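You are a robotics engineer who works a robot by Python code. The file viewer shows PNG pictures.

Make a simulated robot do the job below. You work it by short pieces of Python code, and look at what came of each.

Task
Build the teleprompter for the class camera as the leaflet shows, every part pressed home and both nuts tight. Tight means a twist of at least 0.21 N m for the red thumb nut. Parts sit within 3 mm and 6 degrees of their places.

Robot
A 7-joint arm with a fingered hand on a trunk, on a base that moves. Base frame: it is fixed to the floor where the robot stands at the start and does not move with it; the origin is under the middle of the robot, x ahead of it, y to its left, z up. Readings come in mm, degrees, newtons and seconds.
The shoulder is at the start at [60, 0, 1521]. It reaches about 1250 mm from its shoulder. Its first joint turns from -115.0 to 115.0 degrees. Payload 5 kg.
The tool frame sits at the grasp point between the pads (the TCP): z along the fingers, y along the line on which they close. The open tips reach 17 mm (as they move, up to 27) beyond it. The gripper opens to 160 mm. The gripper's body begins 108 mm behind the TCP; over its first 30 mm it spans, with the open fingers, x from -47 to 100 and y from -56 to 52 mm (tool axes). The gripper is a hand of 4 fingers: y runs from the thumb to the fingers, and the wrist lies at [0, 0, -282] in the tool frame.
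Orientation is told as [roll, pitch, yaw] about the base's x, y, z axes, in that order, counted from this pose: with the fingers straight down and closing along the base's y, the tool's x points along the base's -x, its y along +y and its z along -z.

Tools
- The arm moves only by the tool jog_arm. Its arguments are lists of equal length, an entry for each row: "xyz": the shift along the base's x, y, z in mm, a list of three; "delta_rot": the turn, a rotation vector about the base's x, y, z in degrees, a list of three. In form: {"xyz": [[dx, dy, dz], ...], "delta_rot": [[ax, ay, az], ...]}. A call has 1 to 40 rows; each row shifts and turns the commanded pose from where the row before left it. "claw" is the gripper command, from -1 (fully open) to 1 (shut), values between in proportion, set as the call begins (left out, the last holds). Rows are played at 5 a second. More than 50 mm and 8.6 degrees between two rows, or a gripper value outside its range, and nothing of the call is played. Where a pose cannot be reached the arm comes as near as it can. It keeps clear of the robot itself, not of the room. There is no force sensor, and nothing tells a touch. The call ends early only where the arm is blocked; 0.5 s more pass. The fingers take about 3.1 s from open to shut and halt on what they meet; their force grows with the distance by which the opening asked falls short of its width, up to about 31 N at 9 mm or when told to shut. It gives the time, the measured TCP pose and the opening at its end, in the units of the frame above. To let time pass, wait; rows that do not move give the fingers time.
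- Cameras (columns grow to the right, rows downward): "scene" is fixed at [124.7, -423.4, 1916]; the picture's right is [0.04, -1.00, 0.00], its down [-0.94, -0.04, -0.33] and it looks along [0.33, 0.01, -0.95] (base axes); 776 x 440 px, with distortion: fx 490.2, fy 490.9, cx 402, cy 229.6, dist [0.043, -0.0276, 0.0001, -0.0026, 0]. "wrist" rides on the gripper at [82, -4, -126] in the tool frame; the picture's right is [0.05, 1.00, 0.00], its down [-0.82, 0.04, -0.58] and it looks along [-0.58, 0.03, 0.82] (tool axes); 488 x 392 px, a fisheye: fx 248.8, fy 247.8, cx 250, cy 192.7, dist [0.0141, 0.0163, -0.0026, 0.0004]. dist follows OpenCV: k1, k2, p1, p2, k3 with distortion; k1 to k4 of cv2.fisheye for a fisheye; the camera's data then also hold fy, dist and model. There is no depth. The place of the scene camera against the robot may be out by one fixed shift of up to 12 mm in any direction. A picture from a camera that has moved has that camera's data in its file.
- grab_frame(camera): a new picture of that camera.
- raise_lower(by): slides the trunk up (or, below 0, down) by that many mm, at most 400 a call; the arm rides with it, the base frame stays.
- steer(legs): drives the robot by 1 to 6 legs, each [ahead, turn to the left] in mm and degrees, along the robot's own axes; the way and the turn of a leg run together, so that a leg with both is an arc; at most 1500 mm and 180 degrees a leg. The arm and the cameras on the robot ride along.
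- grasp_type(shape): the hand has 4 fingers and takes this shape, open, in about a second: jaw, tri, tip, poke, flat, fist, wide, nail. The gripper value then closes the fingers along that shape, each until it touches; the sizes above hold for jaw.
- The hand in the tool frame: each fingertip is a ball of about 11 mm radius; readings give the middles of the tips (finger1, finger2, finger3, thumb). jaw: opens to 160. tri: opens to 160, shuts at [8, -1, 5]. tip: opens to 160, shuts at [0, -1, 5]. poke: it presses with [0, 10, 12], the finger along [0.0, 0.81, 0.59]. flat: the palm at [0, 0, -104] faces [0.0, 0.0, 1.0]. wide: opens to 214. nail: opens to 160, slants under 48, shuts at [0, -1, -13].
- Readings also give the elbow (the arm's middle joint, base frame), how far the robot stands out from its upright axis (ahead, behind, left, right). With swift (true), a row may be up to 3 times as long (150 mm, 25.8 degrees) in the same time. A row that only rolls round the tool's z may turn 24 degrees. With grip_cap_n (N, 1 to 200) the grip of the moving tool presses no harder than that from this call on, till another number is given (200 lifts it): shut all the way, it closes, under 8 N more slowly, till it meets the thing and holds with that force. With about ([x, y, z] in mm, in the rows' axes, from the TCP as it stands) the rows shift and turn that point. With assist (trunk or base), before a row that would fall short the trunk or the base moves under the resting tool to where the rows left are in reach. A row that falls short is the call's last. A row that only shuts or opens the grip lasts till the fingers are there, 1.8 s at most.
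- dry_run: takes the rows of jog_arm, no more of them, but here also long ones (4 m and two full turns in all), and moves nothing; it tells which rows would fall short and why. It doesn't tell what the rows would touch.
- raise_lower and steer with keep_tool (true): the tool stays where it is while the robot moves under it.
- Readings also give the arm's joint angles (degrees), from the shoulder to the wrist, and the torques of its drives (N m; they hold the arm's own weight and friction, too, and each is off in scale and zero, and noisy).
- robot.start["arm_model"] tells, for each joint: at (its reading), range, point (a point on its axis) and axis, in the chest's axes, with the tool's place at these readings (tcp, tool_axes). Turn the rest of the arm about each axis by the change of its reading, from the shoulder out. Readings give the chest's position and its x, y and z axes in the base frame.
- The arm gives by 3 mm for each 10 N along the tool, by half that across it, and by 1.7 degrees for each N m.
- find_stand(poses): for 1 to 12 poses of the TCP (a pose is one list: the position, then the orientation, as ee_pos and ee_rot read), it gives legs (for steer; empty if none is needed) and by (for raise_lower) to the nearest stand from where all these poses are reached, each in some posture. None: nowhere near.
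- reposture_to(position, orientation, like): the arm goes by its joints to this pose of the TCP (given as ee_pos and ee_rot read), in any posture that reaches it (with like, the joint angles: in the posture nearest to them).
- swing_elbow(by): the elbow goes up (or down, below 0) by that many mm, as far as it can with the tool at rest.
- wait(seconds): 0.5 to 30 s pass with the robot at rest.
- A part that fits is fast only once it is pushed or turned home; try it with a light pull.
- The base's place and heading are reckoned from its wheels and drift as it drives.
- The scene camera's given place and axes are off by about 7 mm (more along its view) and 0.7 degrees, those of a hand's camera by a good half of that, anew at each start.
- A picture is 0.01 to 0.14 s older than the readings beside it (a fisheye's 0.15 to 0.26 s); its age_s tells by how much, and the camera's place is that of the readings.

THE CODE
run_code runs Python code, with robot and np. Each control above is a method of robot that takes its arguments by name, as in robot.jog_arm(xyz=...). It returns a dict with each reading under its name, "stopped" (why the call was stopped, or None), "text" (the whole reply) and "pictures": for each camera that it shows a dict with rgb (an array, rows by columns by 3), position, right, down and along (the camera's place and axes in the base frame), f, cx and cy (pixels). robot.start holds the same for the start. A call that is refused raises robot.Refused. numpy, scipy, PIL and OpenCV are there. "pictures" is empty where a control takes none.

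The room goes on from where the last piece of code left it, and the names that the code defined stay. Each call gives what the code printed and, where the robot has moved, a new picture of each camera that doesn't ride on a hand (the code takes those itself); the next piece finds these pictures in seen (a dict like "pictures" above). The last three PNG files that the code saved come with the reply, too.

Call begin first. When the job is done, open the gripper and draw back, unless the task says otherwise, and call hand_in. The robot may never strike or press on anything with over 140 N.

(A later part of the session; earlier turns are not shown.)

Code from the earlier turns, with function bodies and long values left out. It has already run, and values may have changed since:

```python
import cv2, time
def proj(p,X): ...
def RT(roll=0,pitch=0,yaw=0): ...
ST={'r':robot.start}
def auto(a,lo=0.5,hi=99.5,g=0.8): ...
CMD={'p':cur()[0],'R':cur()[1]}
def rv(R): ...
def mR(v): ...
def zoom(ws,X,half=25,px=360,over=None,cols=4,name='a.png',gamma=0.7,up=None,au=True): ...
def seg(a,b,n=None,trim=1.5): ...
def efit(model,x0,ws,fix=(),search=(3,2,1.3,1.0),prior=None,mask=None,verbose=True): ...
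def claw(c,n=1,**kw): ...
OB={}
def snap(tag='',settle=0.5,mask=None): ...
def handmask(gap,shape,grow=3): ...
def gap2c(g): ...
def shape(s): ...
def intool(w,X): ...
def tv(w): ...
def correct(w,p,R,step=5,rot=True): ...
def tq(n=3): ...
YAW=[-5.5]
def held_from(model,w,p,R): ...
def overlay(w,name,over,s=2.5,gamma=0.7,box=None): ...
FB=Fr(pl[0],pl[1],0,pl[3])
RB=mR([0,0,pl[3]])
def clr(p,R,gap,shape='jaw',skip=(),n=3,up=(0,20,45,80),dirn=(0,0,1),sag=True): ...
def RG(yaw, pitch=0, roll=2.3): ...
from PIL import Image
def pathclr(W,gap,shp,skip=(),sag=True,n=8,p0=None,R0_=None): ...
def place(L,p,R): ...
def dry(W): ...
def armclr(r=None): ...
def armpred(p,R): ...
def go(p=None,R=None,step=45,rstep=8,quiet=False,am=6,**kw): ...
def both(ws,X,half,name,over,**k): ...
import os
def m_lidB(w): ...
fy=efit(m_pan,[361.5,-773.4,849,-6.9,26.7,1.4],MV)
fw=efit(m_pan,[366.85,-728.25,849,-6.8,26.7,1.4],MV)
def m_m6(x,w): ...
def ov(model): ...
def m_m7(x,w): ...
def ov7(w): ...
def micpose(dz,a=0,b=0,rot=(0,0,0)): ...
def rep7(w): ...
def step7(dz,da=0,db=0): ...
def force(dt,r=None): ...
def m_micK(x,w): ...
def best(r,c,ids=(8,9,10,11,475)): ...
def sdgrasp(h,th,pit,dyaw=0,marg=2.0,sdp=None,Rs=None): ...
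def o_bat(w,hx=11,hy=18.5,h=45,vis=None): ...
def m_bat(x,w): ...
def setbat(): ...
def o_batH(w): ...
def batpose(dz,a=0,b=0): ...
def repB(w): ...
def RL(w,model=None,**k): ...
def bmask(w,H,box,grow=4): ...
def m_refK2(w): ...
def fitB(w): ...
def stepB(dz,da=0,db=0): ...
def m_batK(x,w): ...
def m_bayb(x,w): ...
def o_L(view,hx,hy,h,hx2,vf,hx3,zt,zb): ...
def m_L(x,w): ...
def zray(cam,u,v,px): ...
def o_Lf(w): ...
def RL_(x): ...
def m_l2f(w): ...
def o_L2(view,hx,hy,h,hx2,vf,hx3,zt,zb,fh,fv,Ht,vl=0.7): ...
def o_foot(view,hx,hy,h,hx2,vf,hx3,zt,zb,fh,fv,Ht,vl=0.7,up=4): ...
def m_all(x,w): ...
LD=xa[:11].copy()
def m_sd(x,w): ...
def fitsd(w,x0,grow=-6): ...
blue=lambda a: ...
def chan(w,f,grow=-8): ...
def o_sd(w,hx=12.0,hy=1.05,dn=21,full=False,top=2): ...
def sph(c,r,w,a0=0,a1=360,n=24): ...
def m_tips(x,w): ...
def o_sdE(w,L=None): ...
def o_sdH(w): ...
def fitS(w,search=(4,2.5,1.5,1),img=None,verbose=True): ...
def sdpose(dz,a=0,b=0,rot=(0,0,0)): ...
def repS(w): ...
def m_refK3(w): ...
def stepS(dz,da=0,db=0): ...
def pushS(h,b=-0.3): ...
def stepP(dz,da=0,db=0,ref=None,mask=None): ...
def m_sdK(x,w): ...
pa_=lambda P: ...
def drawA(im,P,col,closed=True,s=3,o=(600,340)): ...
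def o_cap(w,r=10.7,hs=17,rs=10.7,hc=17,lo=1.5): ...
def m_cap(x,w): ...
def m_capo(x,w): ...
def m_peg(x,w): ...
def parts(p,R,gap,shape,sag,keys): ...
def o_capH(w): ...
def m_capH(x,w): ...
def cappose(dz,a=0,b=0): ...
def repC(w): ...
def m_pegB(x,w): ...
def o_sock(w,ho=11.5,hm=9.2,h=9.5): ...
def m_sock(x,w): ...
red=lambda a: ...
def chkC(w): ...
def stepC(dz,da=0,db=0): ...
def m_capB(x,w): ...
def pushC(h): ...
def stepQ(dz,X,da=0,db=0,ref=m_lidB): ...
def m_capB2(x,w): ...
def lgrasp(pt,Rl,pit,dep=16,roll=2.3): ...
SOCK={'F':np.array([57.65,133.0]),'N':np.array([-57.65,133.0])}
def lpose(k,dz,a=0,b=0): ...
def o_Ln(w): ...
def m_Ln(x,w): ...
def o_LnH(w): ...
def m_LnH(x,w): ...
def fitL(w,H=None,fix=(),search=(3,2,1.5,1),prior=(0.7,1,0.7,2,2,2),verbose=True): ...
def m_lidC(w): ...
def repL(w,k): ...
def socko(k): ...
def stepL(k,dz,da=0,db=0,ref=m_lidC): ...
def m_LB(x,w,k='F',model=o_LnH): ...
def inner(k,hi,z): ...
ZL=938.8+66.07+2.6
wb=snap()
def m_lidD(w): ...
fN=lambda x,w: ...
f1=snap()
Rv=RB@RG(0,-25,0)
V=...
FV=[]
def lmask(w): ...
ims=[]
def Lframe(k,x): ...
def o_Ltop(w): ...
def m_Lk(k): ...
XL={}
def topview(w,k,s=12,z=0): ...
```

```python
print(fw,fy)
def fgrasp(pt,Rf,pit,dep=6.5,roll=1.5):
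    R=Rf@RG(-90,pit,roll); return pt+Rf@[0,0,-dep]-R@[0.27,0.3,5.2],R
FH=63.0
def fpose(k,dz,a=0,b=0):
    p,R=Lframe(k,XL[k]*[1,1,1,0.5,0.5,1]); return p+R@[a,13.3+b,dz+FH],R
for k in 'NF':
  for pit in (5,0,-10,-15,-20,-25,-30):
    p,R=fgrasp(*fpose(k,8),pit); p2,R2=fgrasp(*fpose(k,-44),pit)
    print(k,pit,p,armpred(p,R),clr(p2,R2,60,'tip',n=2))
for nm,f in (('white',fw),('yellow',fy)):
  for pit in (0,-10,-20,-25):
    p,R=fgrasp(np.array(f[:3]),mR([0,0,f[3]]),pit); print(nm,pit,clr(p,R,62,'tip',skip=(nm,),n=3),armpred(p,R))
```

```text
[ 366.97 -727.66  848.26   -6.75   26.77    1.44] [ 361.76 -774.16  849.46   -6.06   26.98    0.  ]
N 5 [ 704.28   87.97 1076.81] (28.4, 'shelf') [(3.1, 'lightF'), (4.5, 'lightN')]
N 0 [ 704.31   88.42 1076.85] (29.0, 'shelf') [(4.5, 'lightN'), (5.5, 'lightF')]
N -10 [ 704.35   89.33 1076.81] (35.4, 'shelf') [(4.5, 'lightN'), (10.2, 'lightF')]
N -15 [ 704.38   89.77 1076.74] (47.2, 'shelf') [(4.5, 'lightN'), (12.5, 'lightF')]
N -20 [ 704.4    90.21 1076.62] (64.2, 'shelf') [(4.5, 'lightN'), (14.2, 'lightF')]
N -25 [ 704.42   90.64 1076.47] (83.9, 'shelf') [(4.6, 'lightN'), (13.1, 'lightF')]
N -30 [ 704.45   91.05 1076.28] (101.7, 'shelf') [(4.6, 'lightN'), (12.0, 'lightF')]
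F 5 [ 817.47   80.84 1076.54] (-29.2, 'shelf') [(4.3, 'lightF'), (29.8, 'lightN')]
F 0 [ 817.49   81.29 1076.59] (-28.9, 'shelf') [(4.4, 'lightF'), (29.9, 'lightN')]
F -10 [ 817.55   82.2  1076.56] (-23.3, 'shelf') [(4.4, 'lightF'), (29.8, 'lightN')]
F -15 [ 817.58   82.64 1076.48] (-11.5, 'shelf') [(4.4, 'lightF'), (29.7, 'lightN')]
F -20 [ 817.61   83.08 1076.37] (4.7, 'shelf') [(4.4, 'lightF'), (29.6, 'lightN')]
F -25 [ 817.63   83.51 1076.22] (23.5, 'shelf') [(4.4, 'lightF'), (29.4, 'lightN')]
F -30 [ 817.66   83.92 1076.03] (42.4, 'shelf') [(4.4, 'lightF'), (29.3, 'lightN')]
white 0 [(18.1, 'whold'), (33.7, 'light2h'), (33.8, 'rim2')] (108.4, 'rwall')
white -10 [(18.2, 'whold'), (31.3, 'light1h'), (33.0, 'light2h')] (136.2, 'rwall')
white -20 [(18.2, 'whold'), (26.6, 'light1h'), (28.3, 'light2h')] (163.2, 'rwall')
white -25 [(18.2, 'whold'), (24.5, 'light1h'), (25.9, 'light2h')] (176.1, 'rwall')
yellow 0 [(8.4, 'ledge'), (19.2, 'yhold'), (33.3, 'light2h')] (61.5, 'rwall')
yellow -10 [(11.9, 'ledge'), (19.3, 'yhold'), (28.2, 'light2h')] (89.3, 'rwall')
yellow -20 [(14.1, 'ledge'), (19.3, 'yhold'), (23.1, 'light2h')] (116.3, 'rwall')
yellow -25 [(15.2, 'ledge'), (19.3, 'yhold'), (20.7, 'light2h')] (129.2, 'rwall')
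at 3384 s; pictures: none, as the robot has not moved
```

```python
PITF=-17
pg,Rg=fgrasp(np.array(fw[:3]),mR([0,0,fw[3]]),PITF)
W=[(np.array([640,60,1060.]),CMD['R']),(np.array([540,-250,1020.]),RT(0,0,-45)),(np.array([420,-600,960.]),Rg),(pg+[0,15,70],Rg),(pg+[0,3,28],Rg)]
print(pathclr(W,120,'jaw',sag=False),dry(W),[armpred(*v) for v in W])
for p,R in W[:3]: go(p,R,step=30,rstep=6,quiet=True)
YAW[0]=-97; shape('tip'); claw(gap2c(64),4)
for p,R in W[3:]: go(p,R,step=18,quiet=True)
g1=snap(); print(armclr())
def o_flt(w,hx=26.7,hy=1.45,dn=30,top=2):
    L=[seg([-hx+2,-hy,0],[hx-2,-hy,0],16)]
    for a in (1,-1): L.append(seg([a*hx,hy,-top],[a*hx,hy,-dn],12))
    return L
def m_flt(x,w): return place(o_flt(w,x[6],x[7]),x[:3],RL_(x))
xf=efit(m_flt,np.r_[fw[:4],0,0,26.7,1.45],[g1],fix=(2,4,5,7),search=(4,2.5,1.5,1),mask=handmask(g1['gap'],'tip',-4))
both([g1],xf[:3]+[0,0,-20],48,'a.png',ov(m_flt(xf,g1)),up=[0,0,1]); os.remove('t1.png'); os.remove('t2.png')
```

```text
[(42.6, 'lightN'), (43.0, 'lightN'), (133.2, 'ghold'), (66.4, 'white'), (37.3, 'white')] every row is in reach
fingertips at the last pose, as now bent (base frame): [[441.0, -703.0, 862.0], [439.0, -731.0, 870.0], [435.0, -760.0, 878.0], [297.0, -716.0, 869.0]] [(204.0, 'shelf'), (161.4, 'shelf'), (273.4, 'shelf'), (170.1, 'rwall'), (158.2, 'rwall')]
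(159.7, 'rwall')
[ 368.24 -729.85  848.26   -6.11    0.      0.     27.3     1.45] mad 0.14 n 40 sd [0.07 0.11 0.4  0.07]
at 3401 s; pictures: scene, a.png
```

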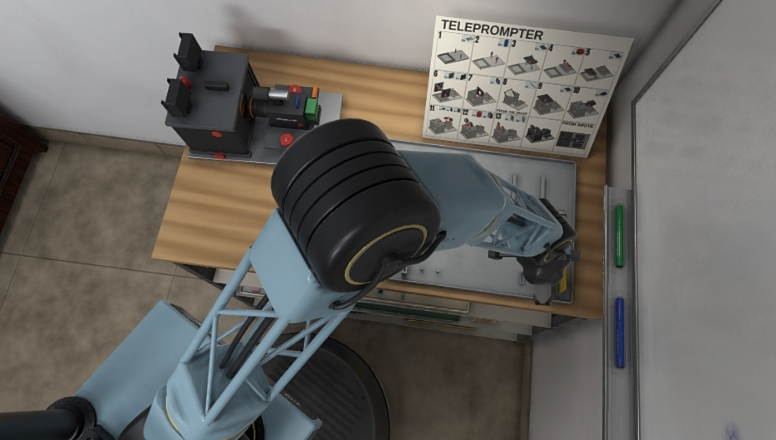

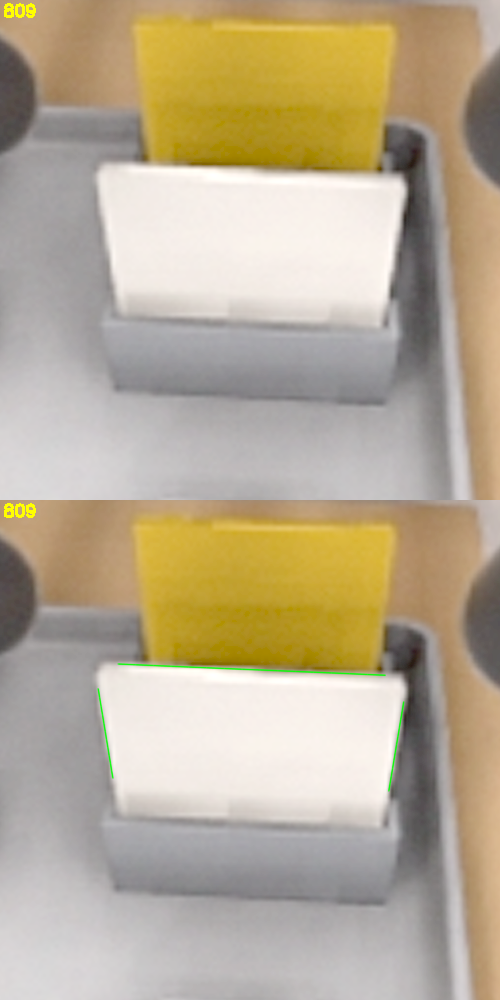

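```python
def fitflt(w,x): 
    x=efit(m_flt,x,[w],fix=(2,4,5,7),search=(3,2,1.5,1),mask=handmask(w['gap'],'tip',-8)); y=x.copy(); y[:3]+=RL_(x)@[0,(x[6]-26.8)*1.2,0]; return x,y
xf,yf=fitflt(g1,xf); pg,Rg=fgrasp(yf[:3],mR([0,0,-6.4]),PITF)
correct(g1,pg+[0,0,10],Rg,step=6); g2=snap(); xf,yf=fitflt(g2,xf); print(intool(g2,yf[:3]+[0,0,-6.5+10]))
pg,Rg=fgrasp(yf[:3],mR([0,0,-6.4]),PITF); correct(g2,pg,Rg,step=4); g3=snap(); xf,yf=fitflt(g3,xf); print(intool(g3,yf[:3]+[0,0,-6.5]),g3['tips'].ravel())
both([g3],xf[:3]+[0,0,-15],52,'a.png',ov(m_flt(xf,g3))+[np.array([g3['tp']+g3['tR']@[0.5,42,6],g3['tp']+g3['tR']@[0.05,-44,4]])],up=[0,0,1]); os.remove('t1.png'); os.remove('t2.png')
```

```text
[ 368.23 -729.84  848.26   -6.1     0.      0.     27.3     1.45] mad 0.13 n 40 sd [0.07 0.11 0.41 0.07]
[ 367.07 -730.94  848.26   -4.17    0.      0.     27.22    1.45] mad 0.15 n 40 sd [0.07 0.13 0.43 0.07]
[0.71 0.37 3.91]
[ 367.86 -730.45  848.26   -4.19    0.      0.     27.36    1.45] mad 0.14 n 38 sd [0.08 0.16 0.74 0.07]
[-0.09  0.38  5.86] [ 29.3 124.7 -15.    0.2  41.8   6.2 -30.2 125.3 -13.9  -0.8 -44.9   4.6]
at 3404 s; pictures: scene, a.png
```

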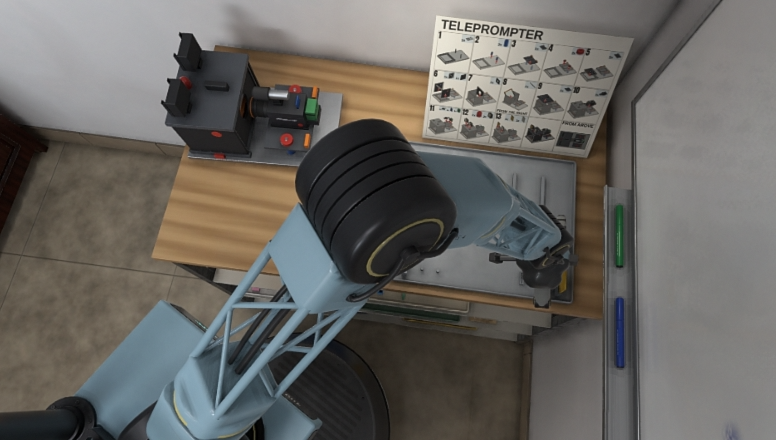

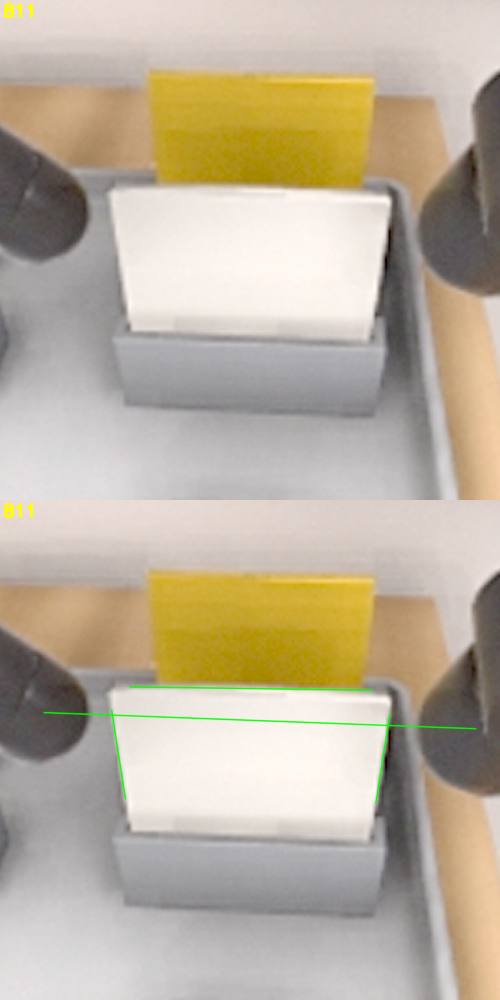

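```python
go(CMD['p']+[0,0,-0.5],mR([0,0,0.8])@CMD['R'],step=2,quiet=True); t0=tq(3)
claw(1,1,grip_cap_n=4); claw(1,2); claw(1,2,grip_cap_n=9); g4=snap(); print(g4['gap'],g4['tips'].ravel(),force(tq(2)-t0))
ok=True; gs=[g4]
for i in range(7):
    go(CMD['p']+[0,0,5],step=2,quiet=True); t=tq(2); F=force(t-t0); print('lag',np.array(ST['r']['ee_pos'])-CMD['p'],'F',F)
    if i in(0,3): gs.append(snap(settle=0))
    if F[2]>5: ok=False; break
if ok: go(CMD['p']+[0,2,15],step=4,quiet=True)
gs.append(snap())
ims=[]
for w in gs:
    zoom([w],w['tp']+[0,0,-32],half=52,px=450,name='t1.png',up=[0,0,1],gamma=0.7); ims.append(np.array(Image.open('t1.png')))
os.remove('t1.png'); Image.fromarray(np.hstack(ims)).save('a.png')
```

```text
49.8 [ 29.   95.    3.5   0.   33.8   6.9 -30.5  95.8   4.1   0.  -37.8   4. ] [-0.79  0.31  0.06]
lag [ 1.74  2.21 -0.12] F [-0.17  0.31 -0.51]
lag [ 1.64  0.91 -0.32] F [-0.43 -1.   -2.25]
lag [1.24 1.01 1.08] F [ 0.04 -0.53 -2.96]
lag [1.54 2.21 0.98] F [-0.56 -0.33 -1.03]
lag [2.24 1.11 0.38] F [ 0.88 -1.52 -2.9 ]
lag [2.24 1.71 0.58] F [ 0.71 -2.28 -5.06]
lag [2.44 0.71 0.38] F [ 1.47 -2.52 -4.18]
at 3425 s; pictures: scene, a.png
```

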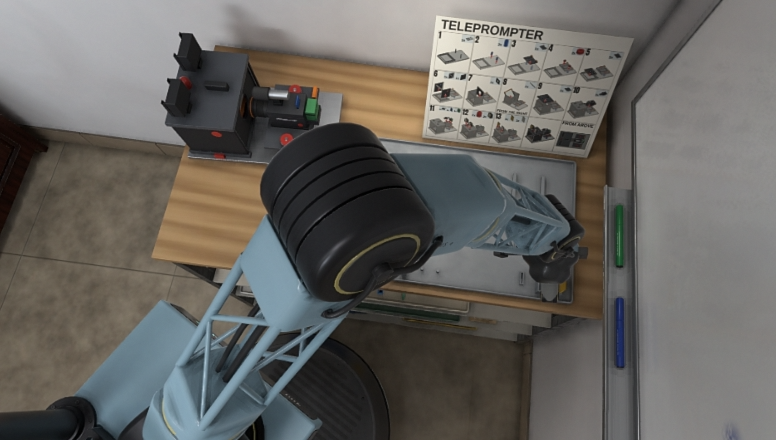

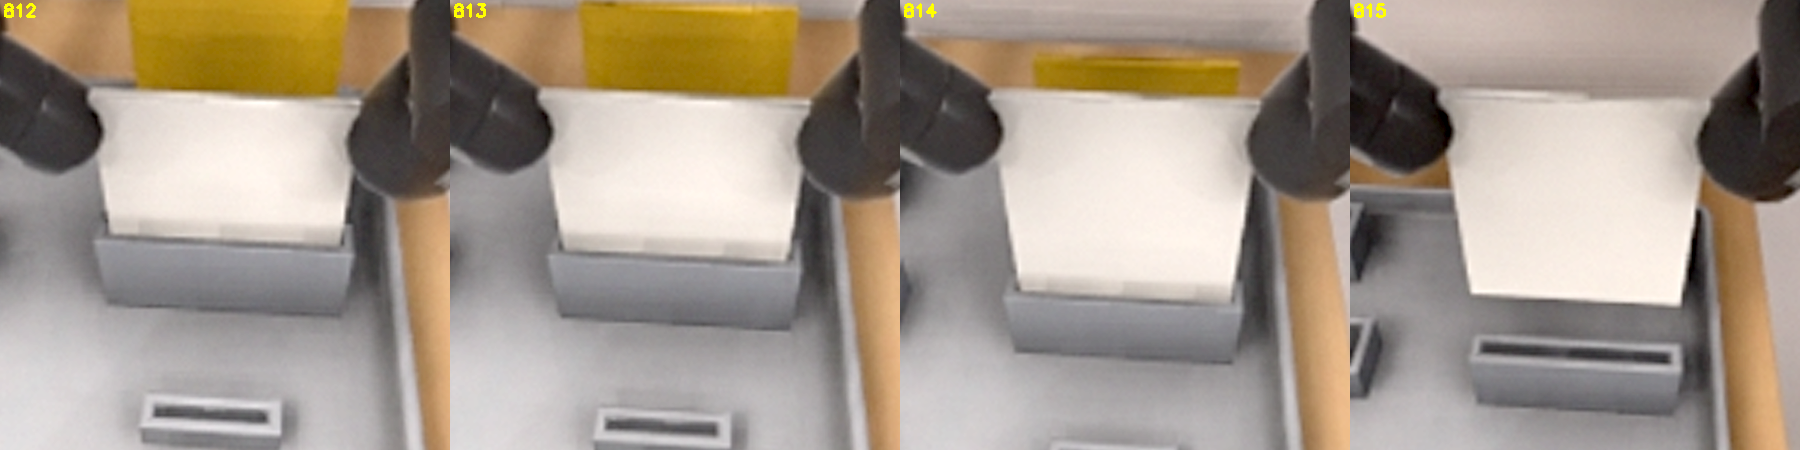

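```python
go(CMD['p']+[30,90,30],step=14,quiet=True); g5=snap()
def o_fH(w,hx=26.75,hy=1.45,H=63.,top=True):
    L=[seg([-hx+2,hy,-H],[hx-2,hy,-H],20)]+[seg([a*hx,hy,-22],[a*hx,hy,-H+2],16) for a in (1,-1)]
    if top: L.append(seg([-hx+6,-hy,0],[hx-6,-hy,0],16))
    return L
xf,yf=fitflt(g4,xf)
HF=held_from(o_fH,g4,yf[:3],mR([0,0,-5.5])); HF.R0=HF.R.copy(); PINT=np.array([0.27,0.3,5.3]); print(HF.R.T@(PINT-HF.p))
FD=[26.75,63.]
def fitF(ws,fix=(1,6,7),search=(4,2.5,1.5,1),prior=(2,1,1.5,4,3,3,1,2),verbose=True,img=None):
    ts=[]
    for w in ws:
        t=tv(w); t['mask']=False
        if img is not None: t['fi']=chan(w,img)['fi']
        ts.append(t)
    q=HF.R.T@(PINT-HF.p); q[1]=0
    def pose(x): R=HF.R@mR(x[3:6]); return PINT-R@(q+x[:3]),R
    def mod(x,w_): p,R=pose(x); return place(o_fH(w_,FD[0]+x[6],1.45,FD[1]+x[7]),p,R)
    x=efit(mod,np.zeros(8),ts,fix=fix,search=search,prior=prior,verbose=verbose,mask=False); HF.p,HF.R=pose(x)
    if verbose: print('pinch in filter',HF.R.T@(PINT-HF.p),'rot since grasp',rv(HF.R0.T@HF.R),'bottom',HF.p+HF.R@[0,0,-FD[1]-x[7]])
    return x
x=fitF([gs[-1],g5],fix=(1,7)); x=fitF([gs[-1],g5],fix=(1,))
both([gs[-1],g5],g5['tp']+[0,0,-32],48,'a.png',HF.over(g5),up=[0,0,1]) if 0 else both([g5],g5['tp']+[0,0,-32],48,'a.png',HF.over(g5),up=[0,0,1]); os.remove('t1.png'); os.remove('t2.png')
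```

```text
[ 367.41 -730.39  848.26   -6.4     0.      0.     27.3     1.45] mad 0.13 n 32 sd [0.08 0.15 0.5  0.08]
[ 0.05  0.62 -7.57]
[ 0.12  0.   -0.91  0.3   0.09 -1.01  0.31  0.  ] mad 0.14 n 136 sd [0.14 0.06 0.08 0.2  0.29 0.04]
pinch in filter [ 0.17 -0.   -8.48] rot since grasp [ 0.3   0.09 -1.01] bottom [16.59 -1.5  57.29]
[ 0.02  0.   -0.01 -0.17 -0.05  0.01  0.33  0.21] mad 0.13 n 137 sd [0.14 0.09 0.75 0.2  0.29 0.11 0.99]
pinch in filter [ 0.19 -0.   -8.49] rot since grasp [ 0.14  0.04 -1.  ] bottom [16.5  -1.48 57.53]
at 3428 s; pictures: scene, a.png
```

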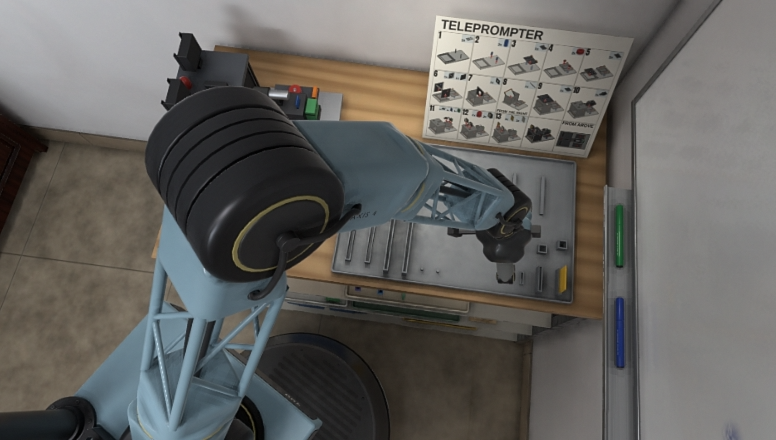

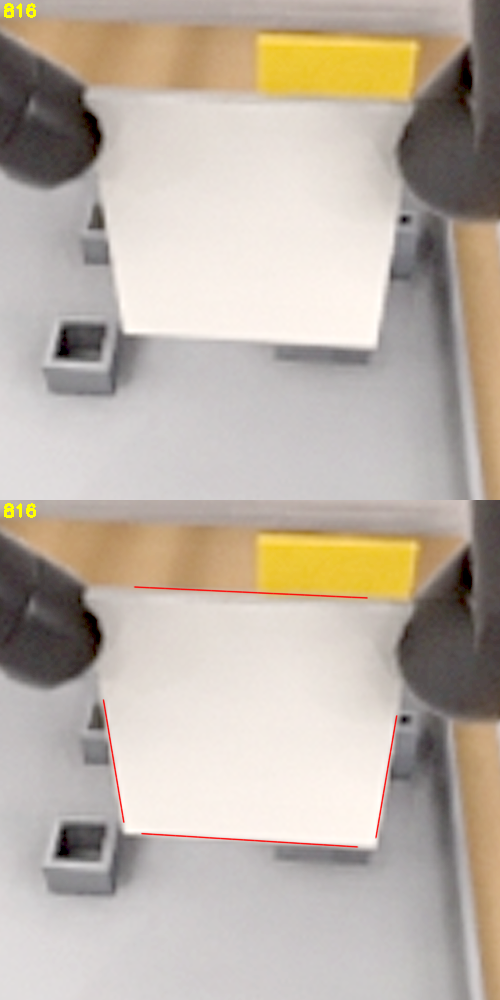

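```python
OB.pop('white'); FH=63.1
pT,RT_=HF.toolpose(*fpose('N',10,0,2))
W=[(np.array([480,-450,980.]),CMD['R']),(np.array([540,-120,1040.]),RT_),(np.array([580,110,pT[2]+3]),RT_),(pT+[-40,8,2],RT_),(pT,RT_)]
print(pT,pathclr(W,50,'tip'),dry(W),[armpred(*v) for v in W])
```

```text
[ 704.65   91.99 1076.9 ] [(123.7, 'rim2'), (101.5, 'lidB'), (40.5, 'lightN'), (55.7, 'lightN'), (52.9, 'lightN')] every row is in reach
fingertips at the last pose, as now bent (base frame): [[803.0, 118.0, 1067.0], [741.0, 91.0, 1074.0], [801.0, 61.0, 1086.0], [669.0, 93.0, 1074.0]] [(227.3, 'shelf'), (183.0, 'shelf'), (164.6, 'shelf'), (88.7, 'shelf'), (56.6, 'shelf')]
at 3428 s; pictures: scene
```

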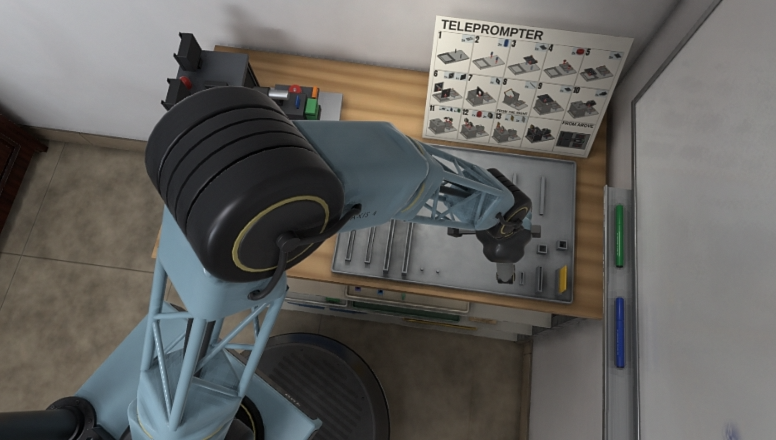

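```python
for p,R in W:
    go(p,R,step=26 if p[0]<650 else 12,rstep=5,quiet=True); print(ST['r']['ee_pos'],ST['r']['elbow'],armclr())
    if ST['r']['stopped'] or armclr()[0]<25: print('stopped'); break
YAW[0]=-93
def m_light(k,w):
    p,R=Lframe(k,XL[k]); return place(o_L2('front',*LD),p,R)
def m_refL(w): return m_light('N',w)+m_light('F',w)+m_lidB(w)[:4]
FBOX=((-27,27),(-1.5,1.5),(-63,0))
def repF(w,k):
    p,R=HF.world(w); pl_,Rl=Lframe(k,XL[k]); print('rot',rv(Rl.T@R),'bottom',Rl.T@(p+R@[0,0,-FH]-pl_),'top',Rl.T@(p-pl_))
w=snap(); RL(w,m_refL,mask=bmask(w,HF,FBOX,2)); fitF([w],prior=(1,1,0.5,3,1,1,1,1)); repF(w,'N')
overlay(w,'a.png',ov(m_refL(w))+HF.over(w),s=2.5)
```

```text
[481.3, -449.2, 982.0] [253.6, -147.1, 1592.4] (225.7, 'shelf')
[543.1, -118.5, 1041.9] [188.9, -38.7, 1612.7] (180.6, 'shelf')
[582.1, 110.8, 1081.1] [208.2, 41.1, 1585.6] (162.5, 'shelf')
[667.3, 100.6, 1080.7] [265.0, 60.9, 1550.7] (85.8, 'shelf')
[707.0, 92.9, 1078.2] [293.8, 63.2, 1530.4] (55.1, 'shelf')
reloc [ 0.46 -1.22 -1.11 -0.   -0.   -0.01] mad 0.22 n 187 true-cmd [2.12 0.26 0.44] [ 0.25 -0.1   0.57]
[ 0.24  0.   -0.11  0.49 -0.65  0.64  0.    0.  ] mad 0.17 n 71 sd [0.22 0.08 0.11 0.32 0.4 ]
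pinch in filter [ 0.42 -0.   -8.6 ] rot since grasp [ 0.62 -0.62 -0.37] bottom [16.84 -1.08 57.1 ]
rot [ 0.86 -0.98  1.21] bottom [ 2.55 16.4  10.6 ] top [ 1.48 15.44 73.69]
at 3440 s; pictures: scene, a.png
```

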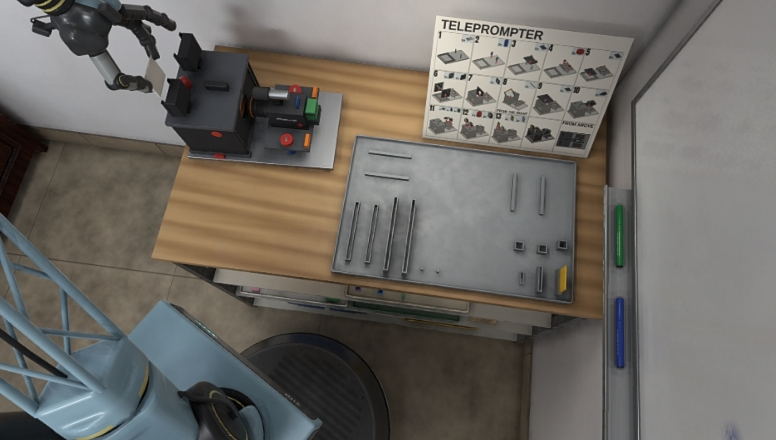

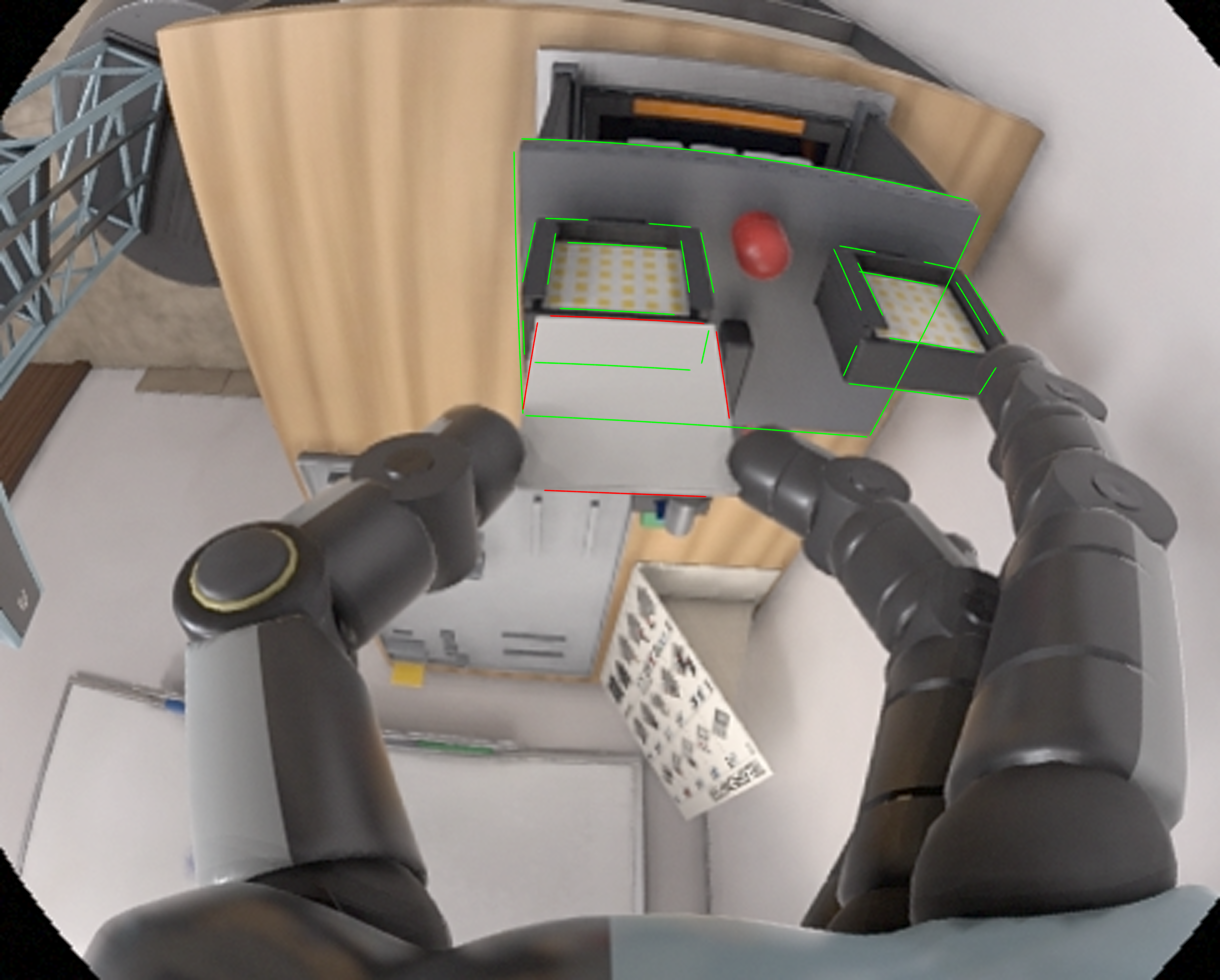

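```python
def obsF(k,fit=True):
    w=snap(); RL(w,m_refL,mask=bmask(w,HF,FBOX,2),verbose=False)
    if fit: fitF([w],prior=(0.5,1,0.3,2,0.5,0.5,1,1),verbose=False)
    repF(w,k)
    x=efit(lambda x,w_:place(o_L2('front',*LD),*Lframe(k,XL[k]+x)),np.zeros(6),[w],fix=(2,3,4,5),mask=bmask(w,HF,FBOX,2),verbose=False,search=(1.5,1)); print('   light seen off by',x[:2],'true-cmd',w['tp']-w['cmd_p'])
    return w
def slotlines(k):
    p,R=Lframe(k,XL[k]); F=lambda P:np.array(P,float)@R.T+p
    return [F([[s*27.4,11.4,-2],[s*27.4,15,-2],[s*22.8,15,-2]]) for s in(1,-1)]+[F([[s*22.8,18.2,0],[s*30.9,18.2,0],[s*30.9,18.2,-8]]) for s in (1,-1)]
def showF(w,k,name='a.png',half=13):
    p,R=Lframe(k,XL[k]); ims=[]
    for s in (1,-1):
        both([w],p+R@[s*24,13,0],half,'t3.png',slotlines(k)+HF.over(w),up=[0,0,1]); ims.append(np.array(Image.open('t3.png')))
    both([w],p+R@[0,13,5],42,'t3.png',slotlines(k)+HF.over(w),up=[0,0,1]); ims.insert(1,np.array(Image.open('t3.png')))
    for f in('t1.png','t2.png','t3.png'): os.remove(f)
    Image.fromarray(np.hstack(ims)).save(name)
correct(w,*HF.toolpose(*fpose('N',6,0,0.5)),step=3); w=obsF('N')
correct(w,*HF.toolpose(*fpose('N',2.5,0,0.5)),step=2); w=obsF('N'); showF(w,'N')
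```

```text
rot [-0.1  -0.   -0.15] bottom [ 0.03 14.56  7.27] top [ 0.03 14.67 70.37]
   light seen off by [-0.28 -0.29] true-cmd [2.32 1.24 1.68]
rot [ 0.27 -0.15  0.38] bottom [ 0.84 14.63  2.02] top [ 0.68 14.33 65.12]
   light seen off by [-0.23 -0.32] true-cmd [3.34 1.84 1.15]
at 3443 s; pictures: scene, a.png
```

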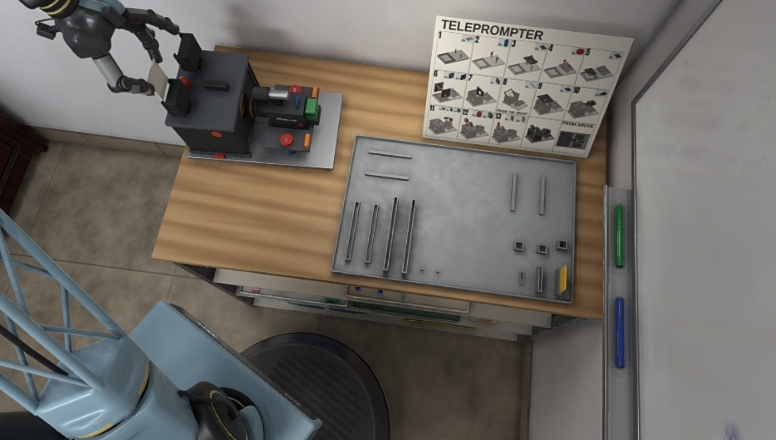

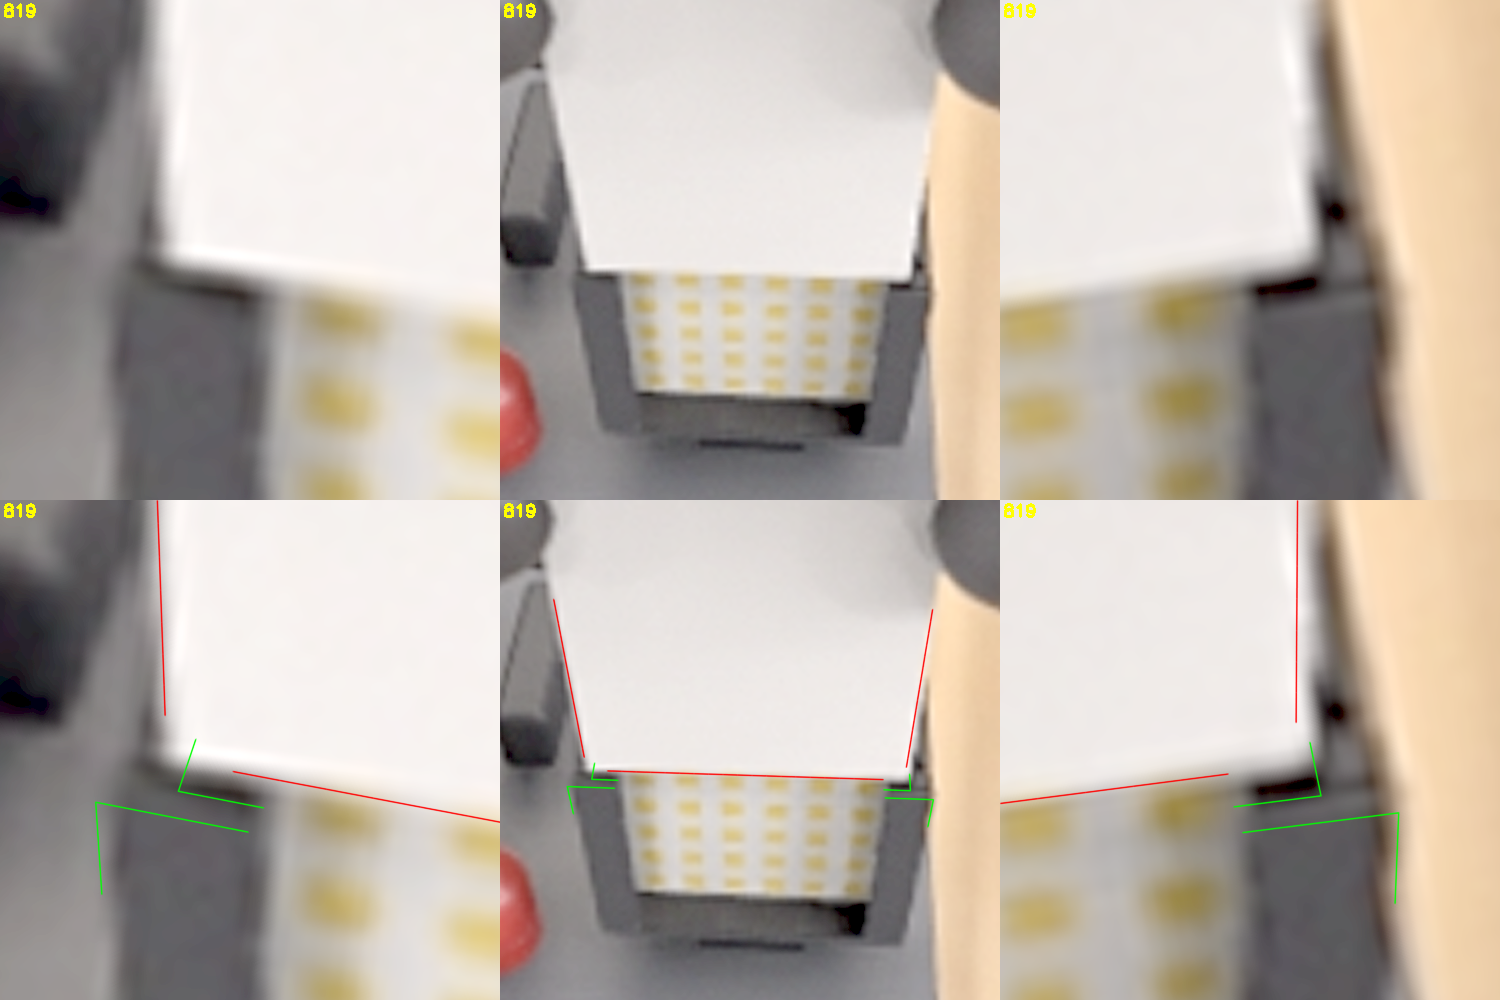

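```python
def errF(w,k):
    p,R=HF.world(w); pl_,Rl=Lframe(k,XL[k]); return Rl.T@(p+R@[0,0,-FH]-pl_)
OFF={'N':np.array([-0.25,-0.3]),'F':np.array([0.,0.])}
def trimF(w,k,dz=0,v=13.6,gain=0.85):
    e=errF(w,k); go(CMD['p']+RB@[-(e[0]-OFF[k][0])*gain,-(e[1]-v-OFF[k][1])*gain,dz],step=1.5,quiet=True); return obsF(k)
for i in range(3):
    w=trimF(w,'N',0); e=errF(w,'N')
    if abs(e[0]-OFF['N'][0])<0.35 and abs(e[1]-13.6-OFF['N'][1])<0.5: break
t0=tq(3)
w=trimF(w,'N',-1.8,gain=0.6); print('F',force(tq(2)-t0)); showF(w,'N')
```

```text
rot [ 0.11 -0.25  0.54] bottom [-0.68 12.6   1.77] top [-0.96 12.47 64.87]
   light seen off by [-0.21 -0.38] true-cmd [2.68 1.11 0.92]
rot [ 0.11 -0.21  0.54] bottom [-0.55 12.86  2.07] top [-0.78 12.73 65.16]
   light seen off by [-0.23 -0.29] true-cmd [2.43 0.79 1.23]
rot [ 0.19 -0.17  0.3 ] bottom [-0.08 14.7   0.53] top [-0.27 14.49 63.63]
   light seen off by [-0.32 -0.31] true-cmd [2.82 2.27 1.49]
F [ 0.49 -0.65  1.11]
at 3448 s; pictures: scene, a.png
```

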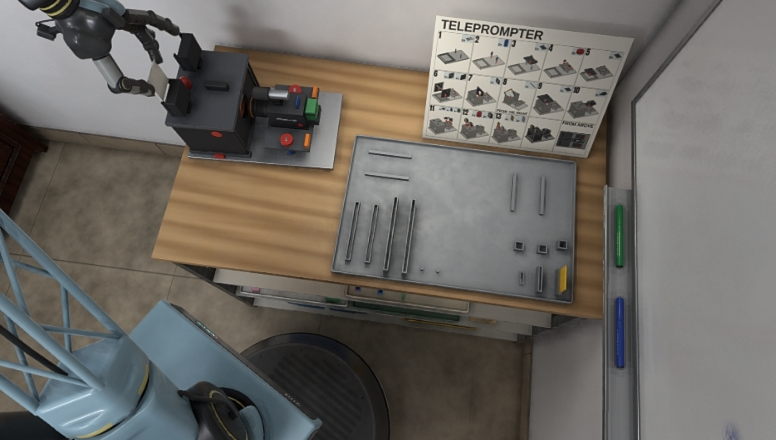

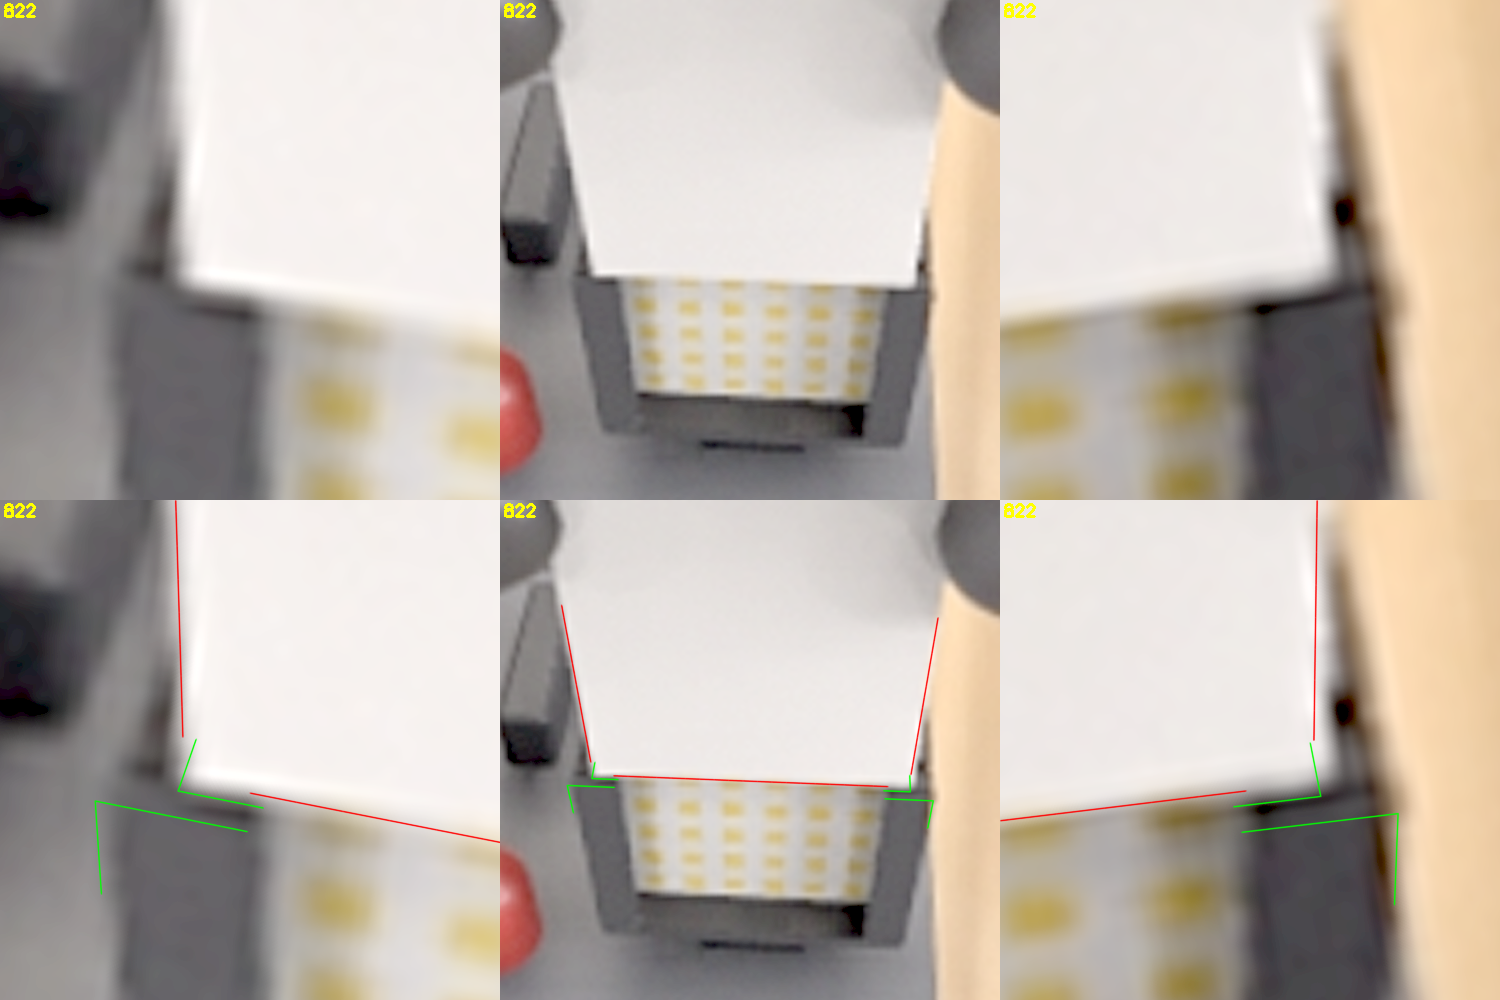

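```python
def stepF(k,dz,da=0,db=0):
    go(CMD['p']+RB@[da,db,dz],step=1.5,quiet=True); t=tq(2); w=snap(settle=0); RL(w,m_refL,mask=bmask(w,HF,FBOX,2),verbose=False); repF(w,k); w['F']=force(t-t0); print('   true-cmd',w['tp']-w['cmd_p'],'F',w['F']); return w
ws=[stepF('N',-1.5,0,-0.7)]
for i in range(3):
    if ws[-1]['F'][2]<-3.5: break
    ws.append(stepF('N',-1.5))
showF(ws[-1],'N')
```

```text
rot [ 0.21 -0.16  0.27] bottom [ 0.41 13.76 -0.77] top [ 0.23 13.53 62.33]
   true-cmd [3.3  1.98 1.7 ] F [ 0.3  -0.35  1.06]
rot [ 0.16 -0.11  0.3 ] bottom [ 0.55 13.01 -1.99] top [ 0.44 12.83 61.11]
   true-cmd [3.45 1.27 1.97] F [ 1.93  0.34 -2.22]
rot [ 0.17 -0.11  0.27] bottom [ 0.71 13.24 -4.37] top [ 0.6  13.05 58.73]
   true-cmd [3.6  1.47 1.1 ] F [1.35 1.11 0.45]
rot [ 0.24 -0.13  0.28] bottom [-0.08 13.47 -5.53] top [-0.23 13.21 57.57]
   true-cmd [2.77 1.68 1.44] F [ 1.24 -0.03 -0.79]
at 3454 s; pictures: scene, a.png
```

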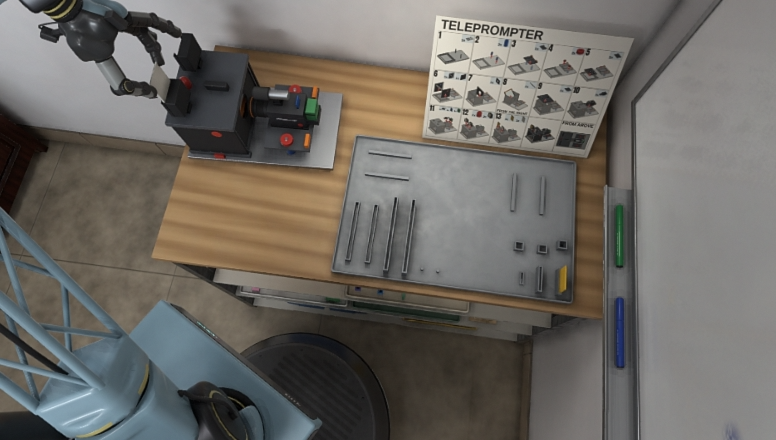

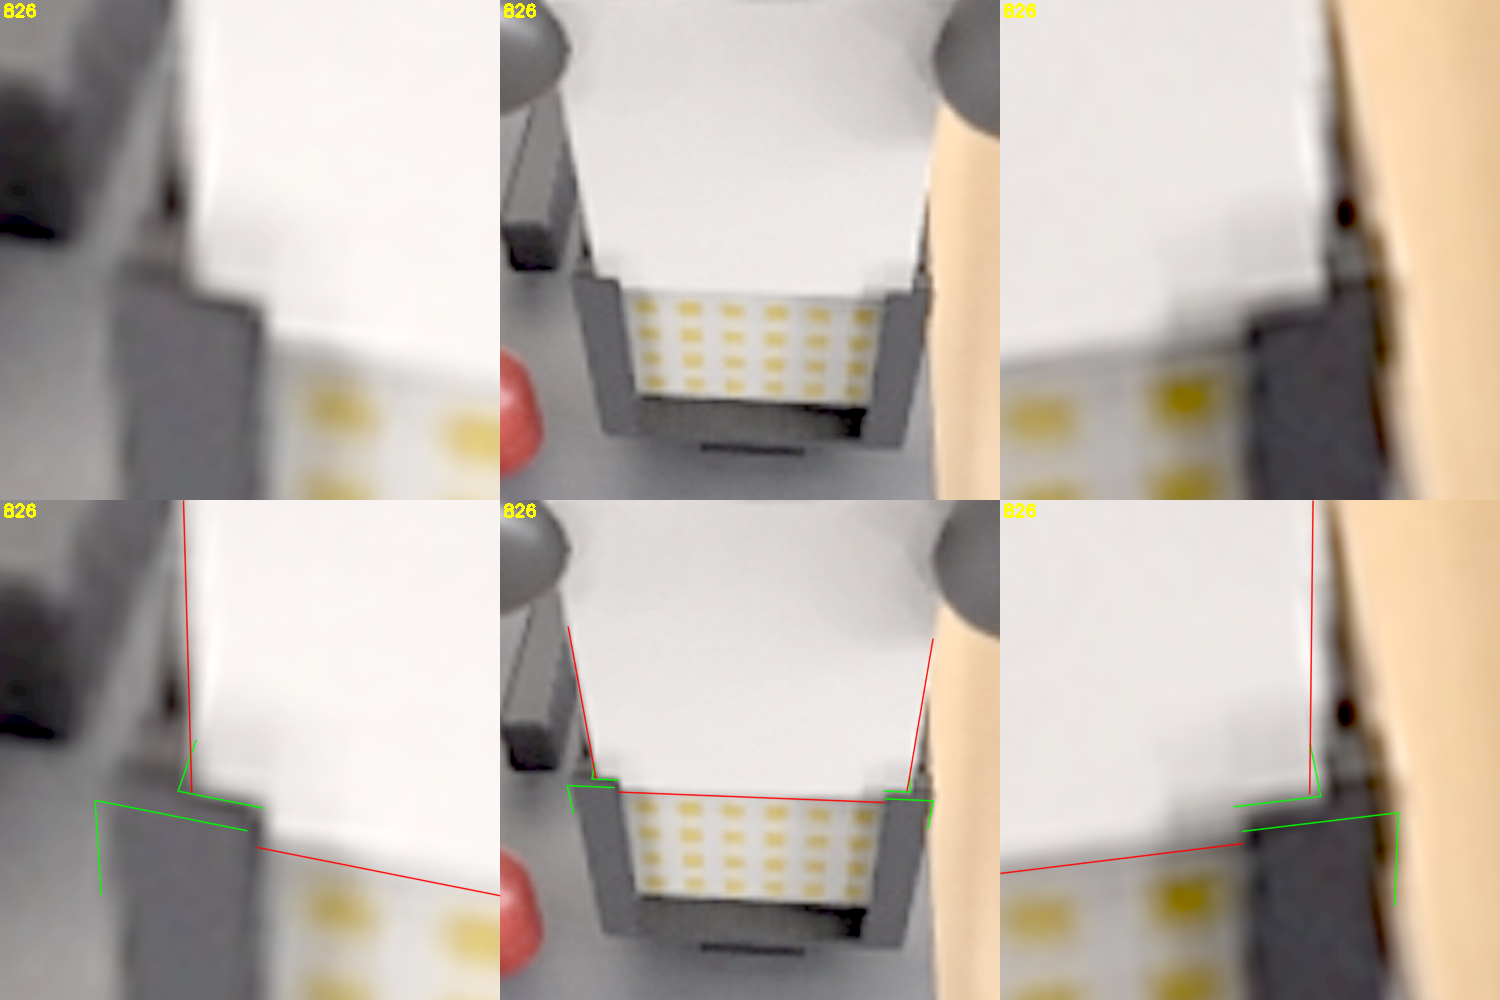

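```python
for i in range(8):
    e=errF(ws[-1],'N')
    if e[2]<-40.5 or ws[-1]['F'][2]<-6: break
    ws.append(stepF('N',max(-5,-42.5-e[2]),-(e[0]+0.2)*0.4,-(e[1]-13.1)*0.4))
w=ws[-1]; p,R=Lframe('N',XL['N']); both([w],p+R@[0,13,-15],52,'a.png',HF.over(w),up=[0,0,1]); os.remove('t1.png'); os.remove('t2.png'); print(armclr())
```

```text
rot [0.15 0.   0.22] bottom [  0.12  14.06 -10.27] top [ 0.12 13.89 52.83]
   true-cmd [3.17 2.46 1.69] F [ 1.6  -0.01  0.16]
rot [ 0.16 -0.03  0.23] bottom [  0.75  12.84 -14.95] top [ 0.72 12.66 48.15]
   true-cmd [3.81 1.56 2.02] F [ 0.75  0.08 -1.09]
rot [ 0.17 -0.07  0.29] bottom [ -0.24  13.14 -19.45] top [-0.32 12.96 43.65]
   true-cmd [3.13 1.77 2.53] F [ 0.66 -0.93  0.99]
rot [ 0.2  -0.07  0.24] bottom [  0.11  13.13 -24.07] top [ 0.03 12.9  39.03]
   true-cmd [3.43 1.7  2.9 ] F [-0.13  0.26  1.52]
rot [ 0.15 -0.11  0.27] bottom [ -0.54  12.63 -29.51] top [-0.66 12.47 33.59]
   true-cmd [2.79 1.28 2.47] F [ 0.01 -0.48  0.73]
rot [ 0.13 -0.09  0.2 ] bottom [  0.32  12.48 -34.28] top [ 0.22 12.33 28.82]
   true-cmd [3.48 0.91 2.69] F [ 1.87 -0.18 -0.36]
rot [ 0.15 -0.03  0.15] bottom [  0.15  13.25 -38.75] top [ 0.11 13.09 24.35]
   true-cmd [3.57 1.4  3.22] F [-0.07  0.02  0.48]
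rot [ 0.23 -0.18  0.26] bottom [ -0.35  13.32 -42.89] top [-0.54 13.07 20.21]
   true-cmd [3.03 1.45 2.83] F [ 1.06  0.84 -0.49]
(89.9, 'shelf')
at 3471 s; pictures: scene, a.png
```

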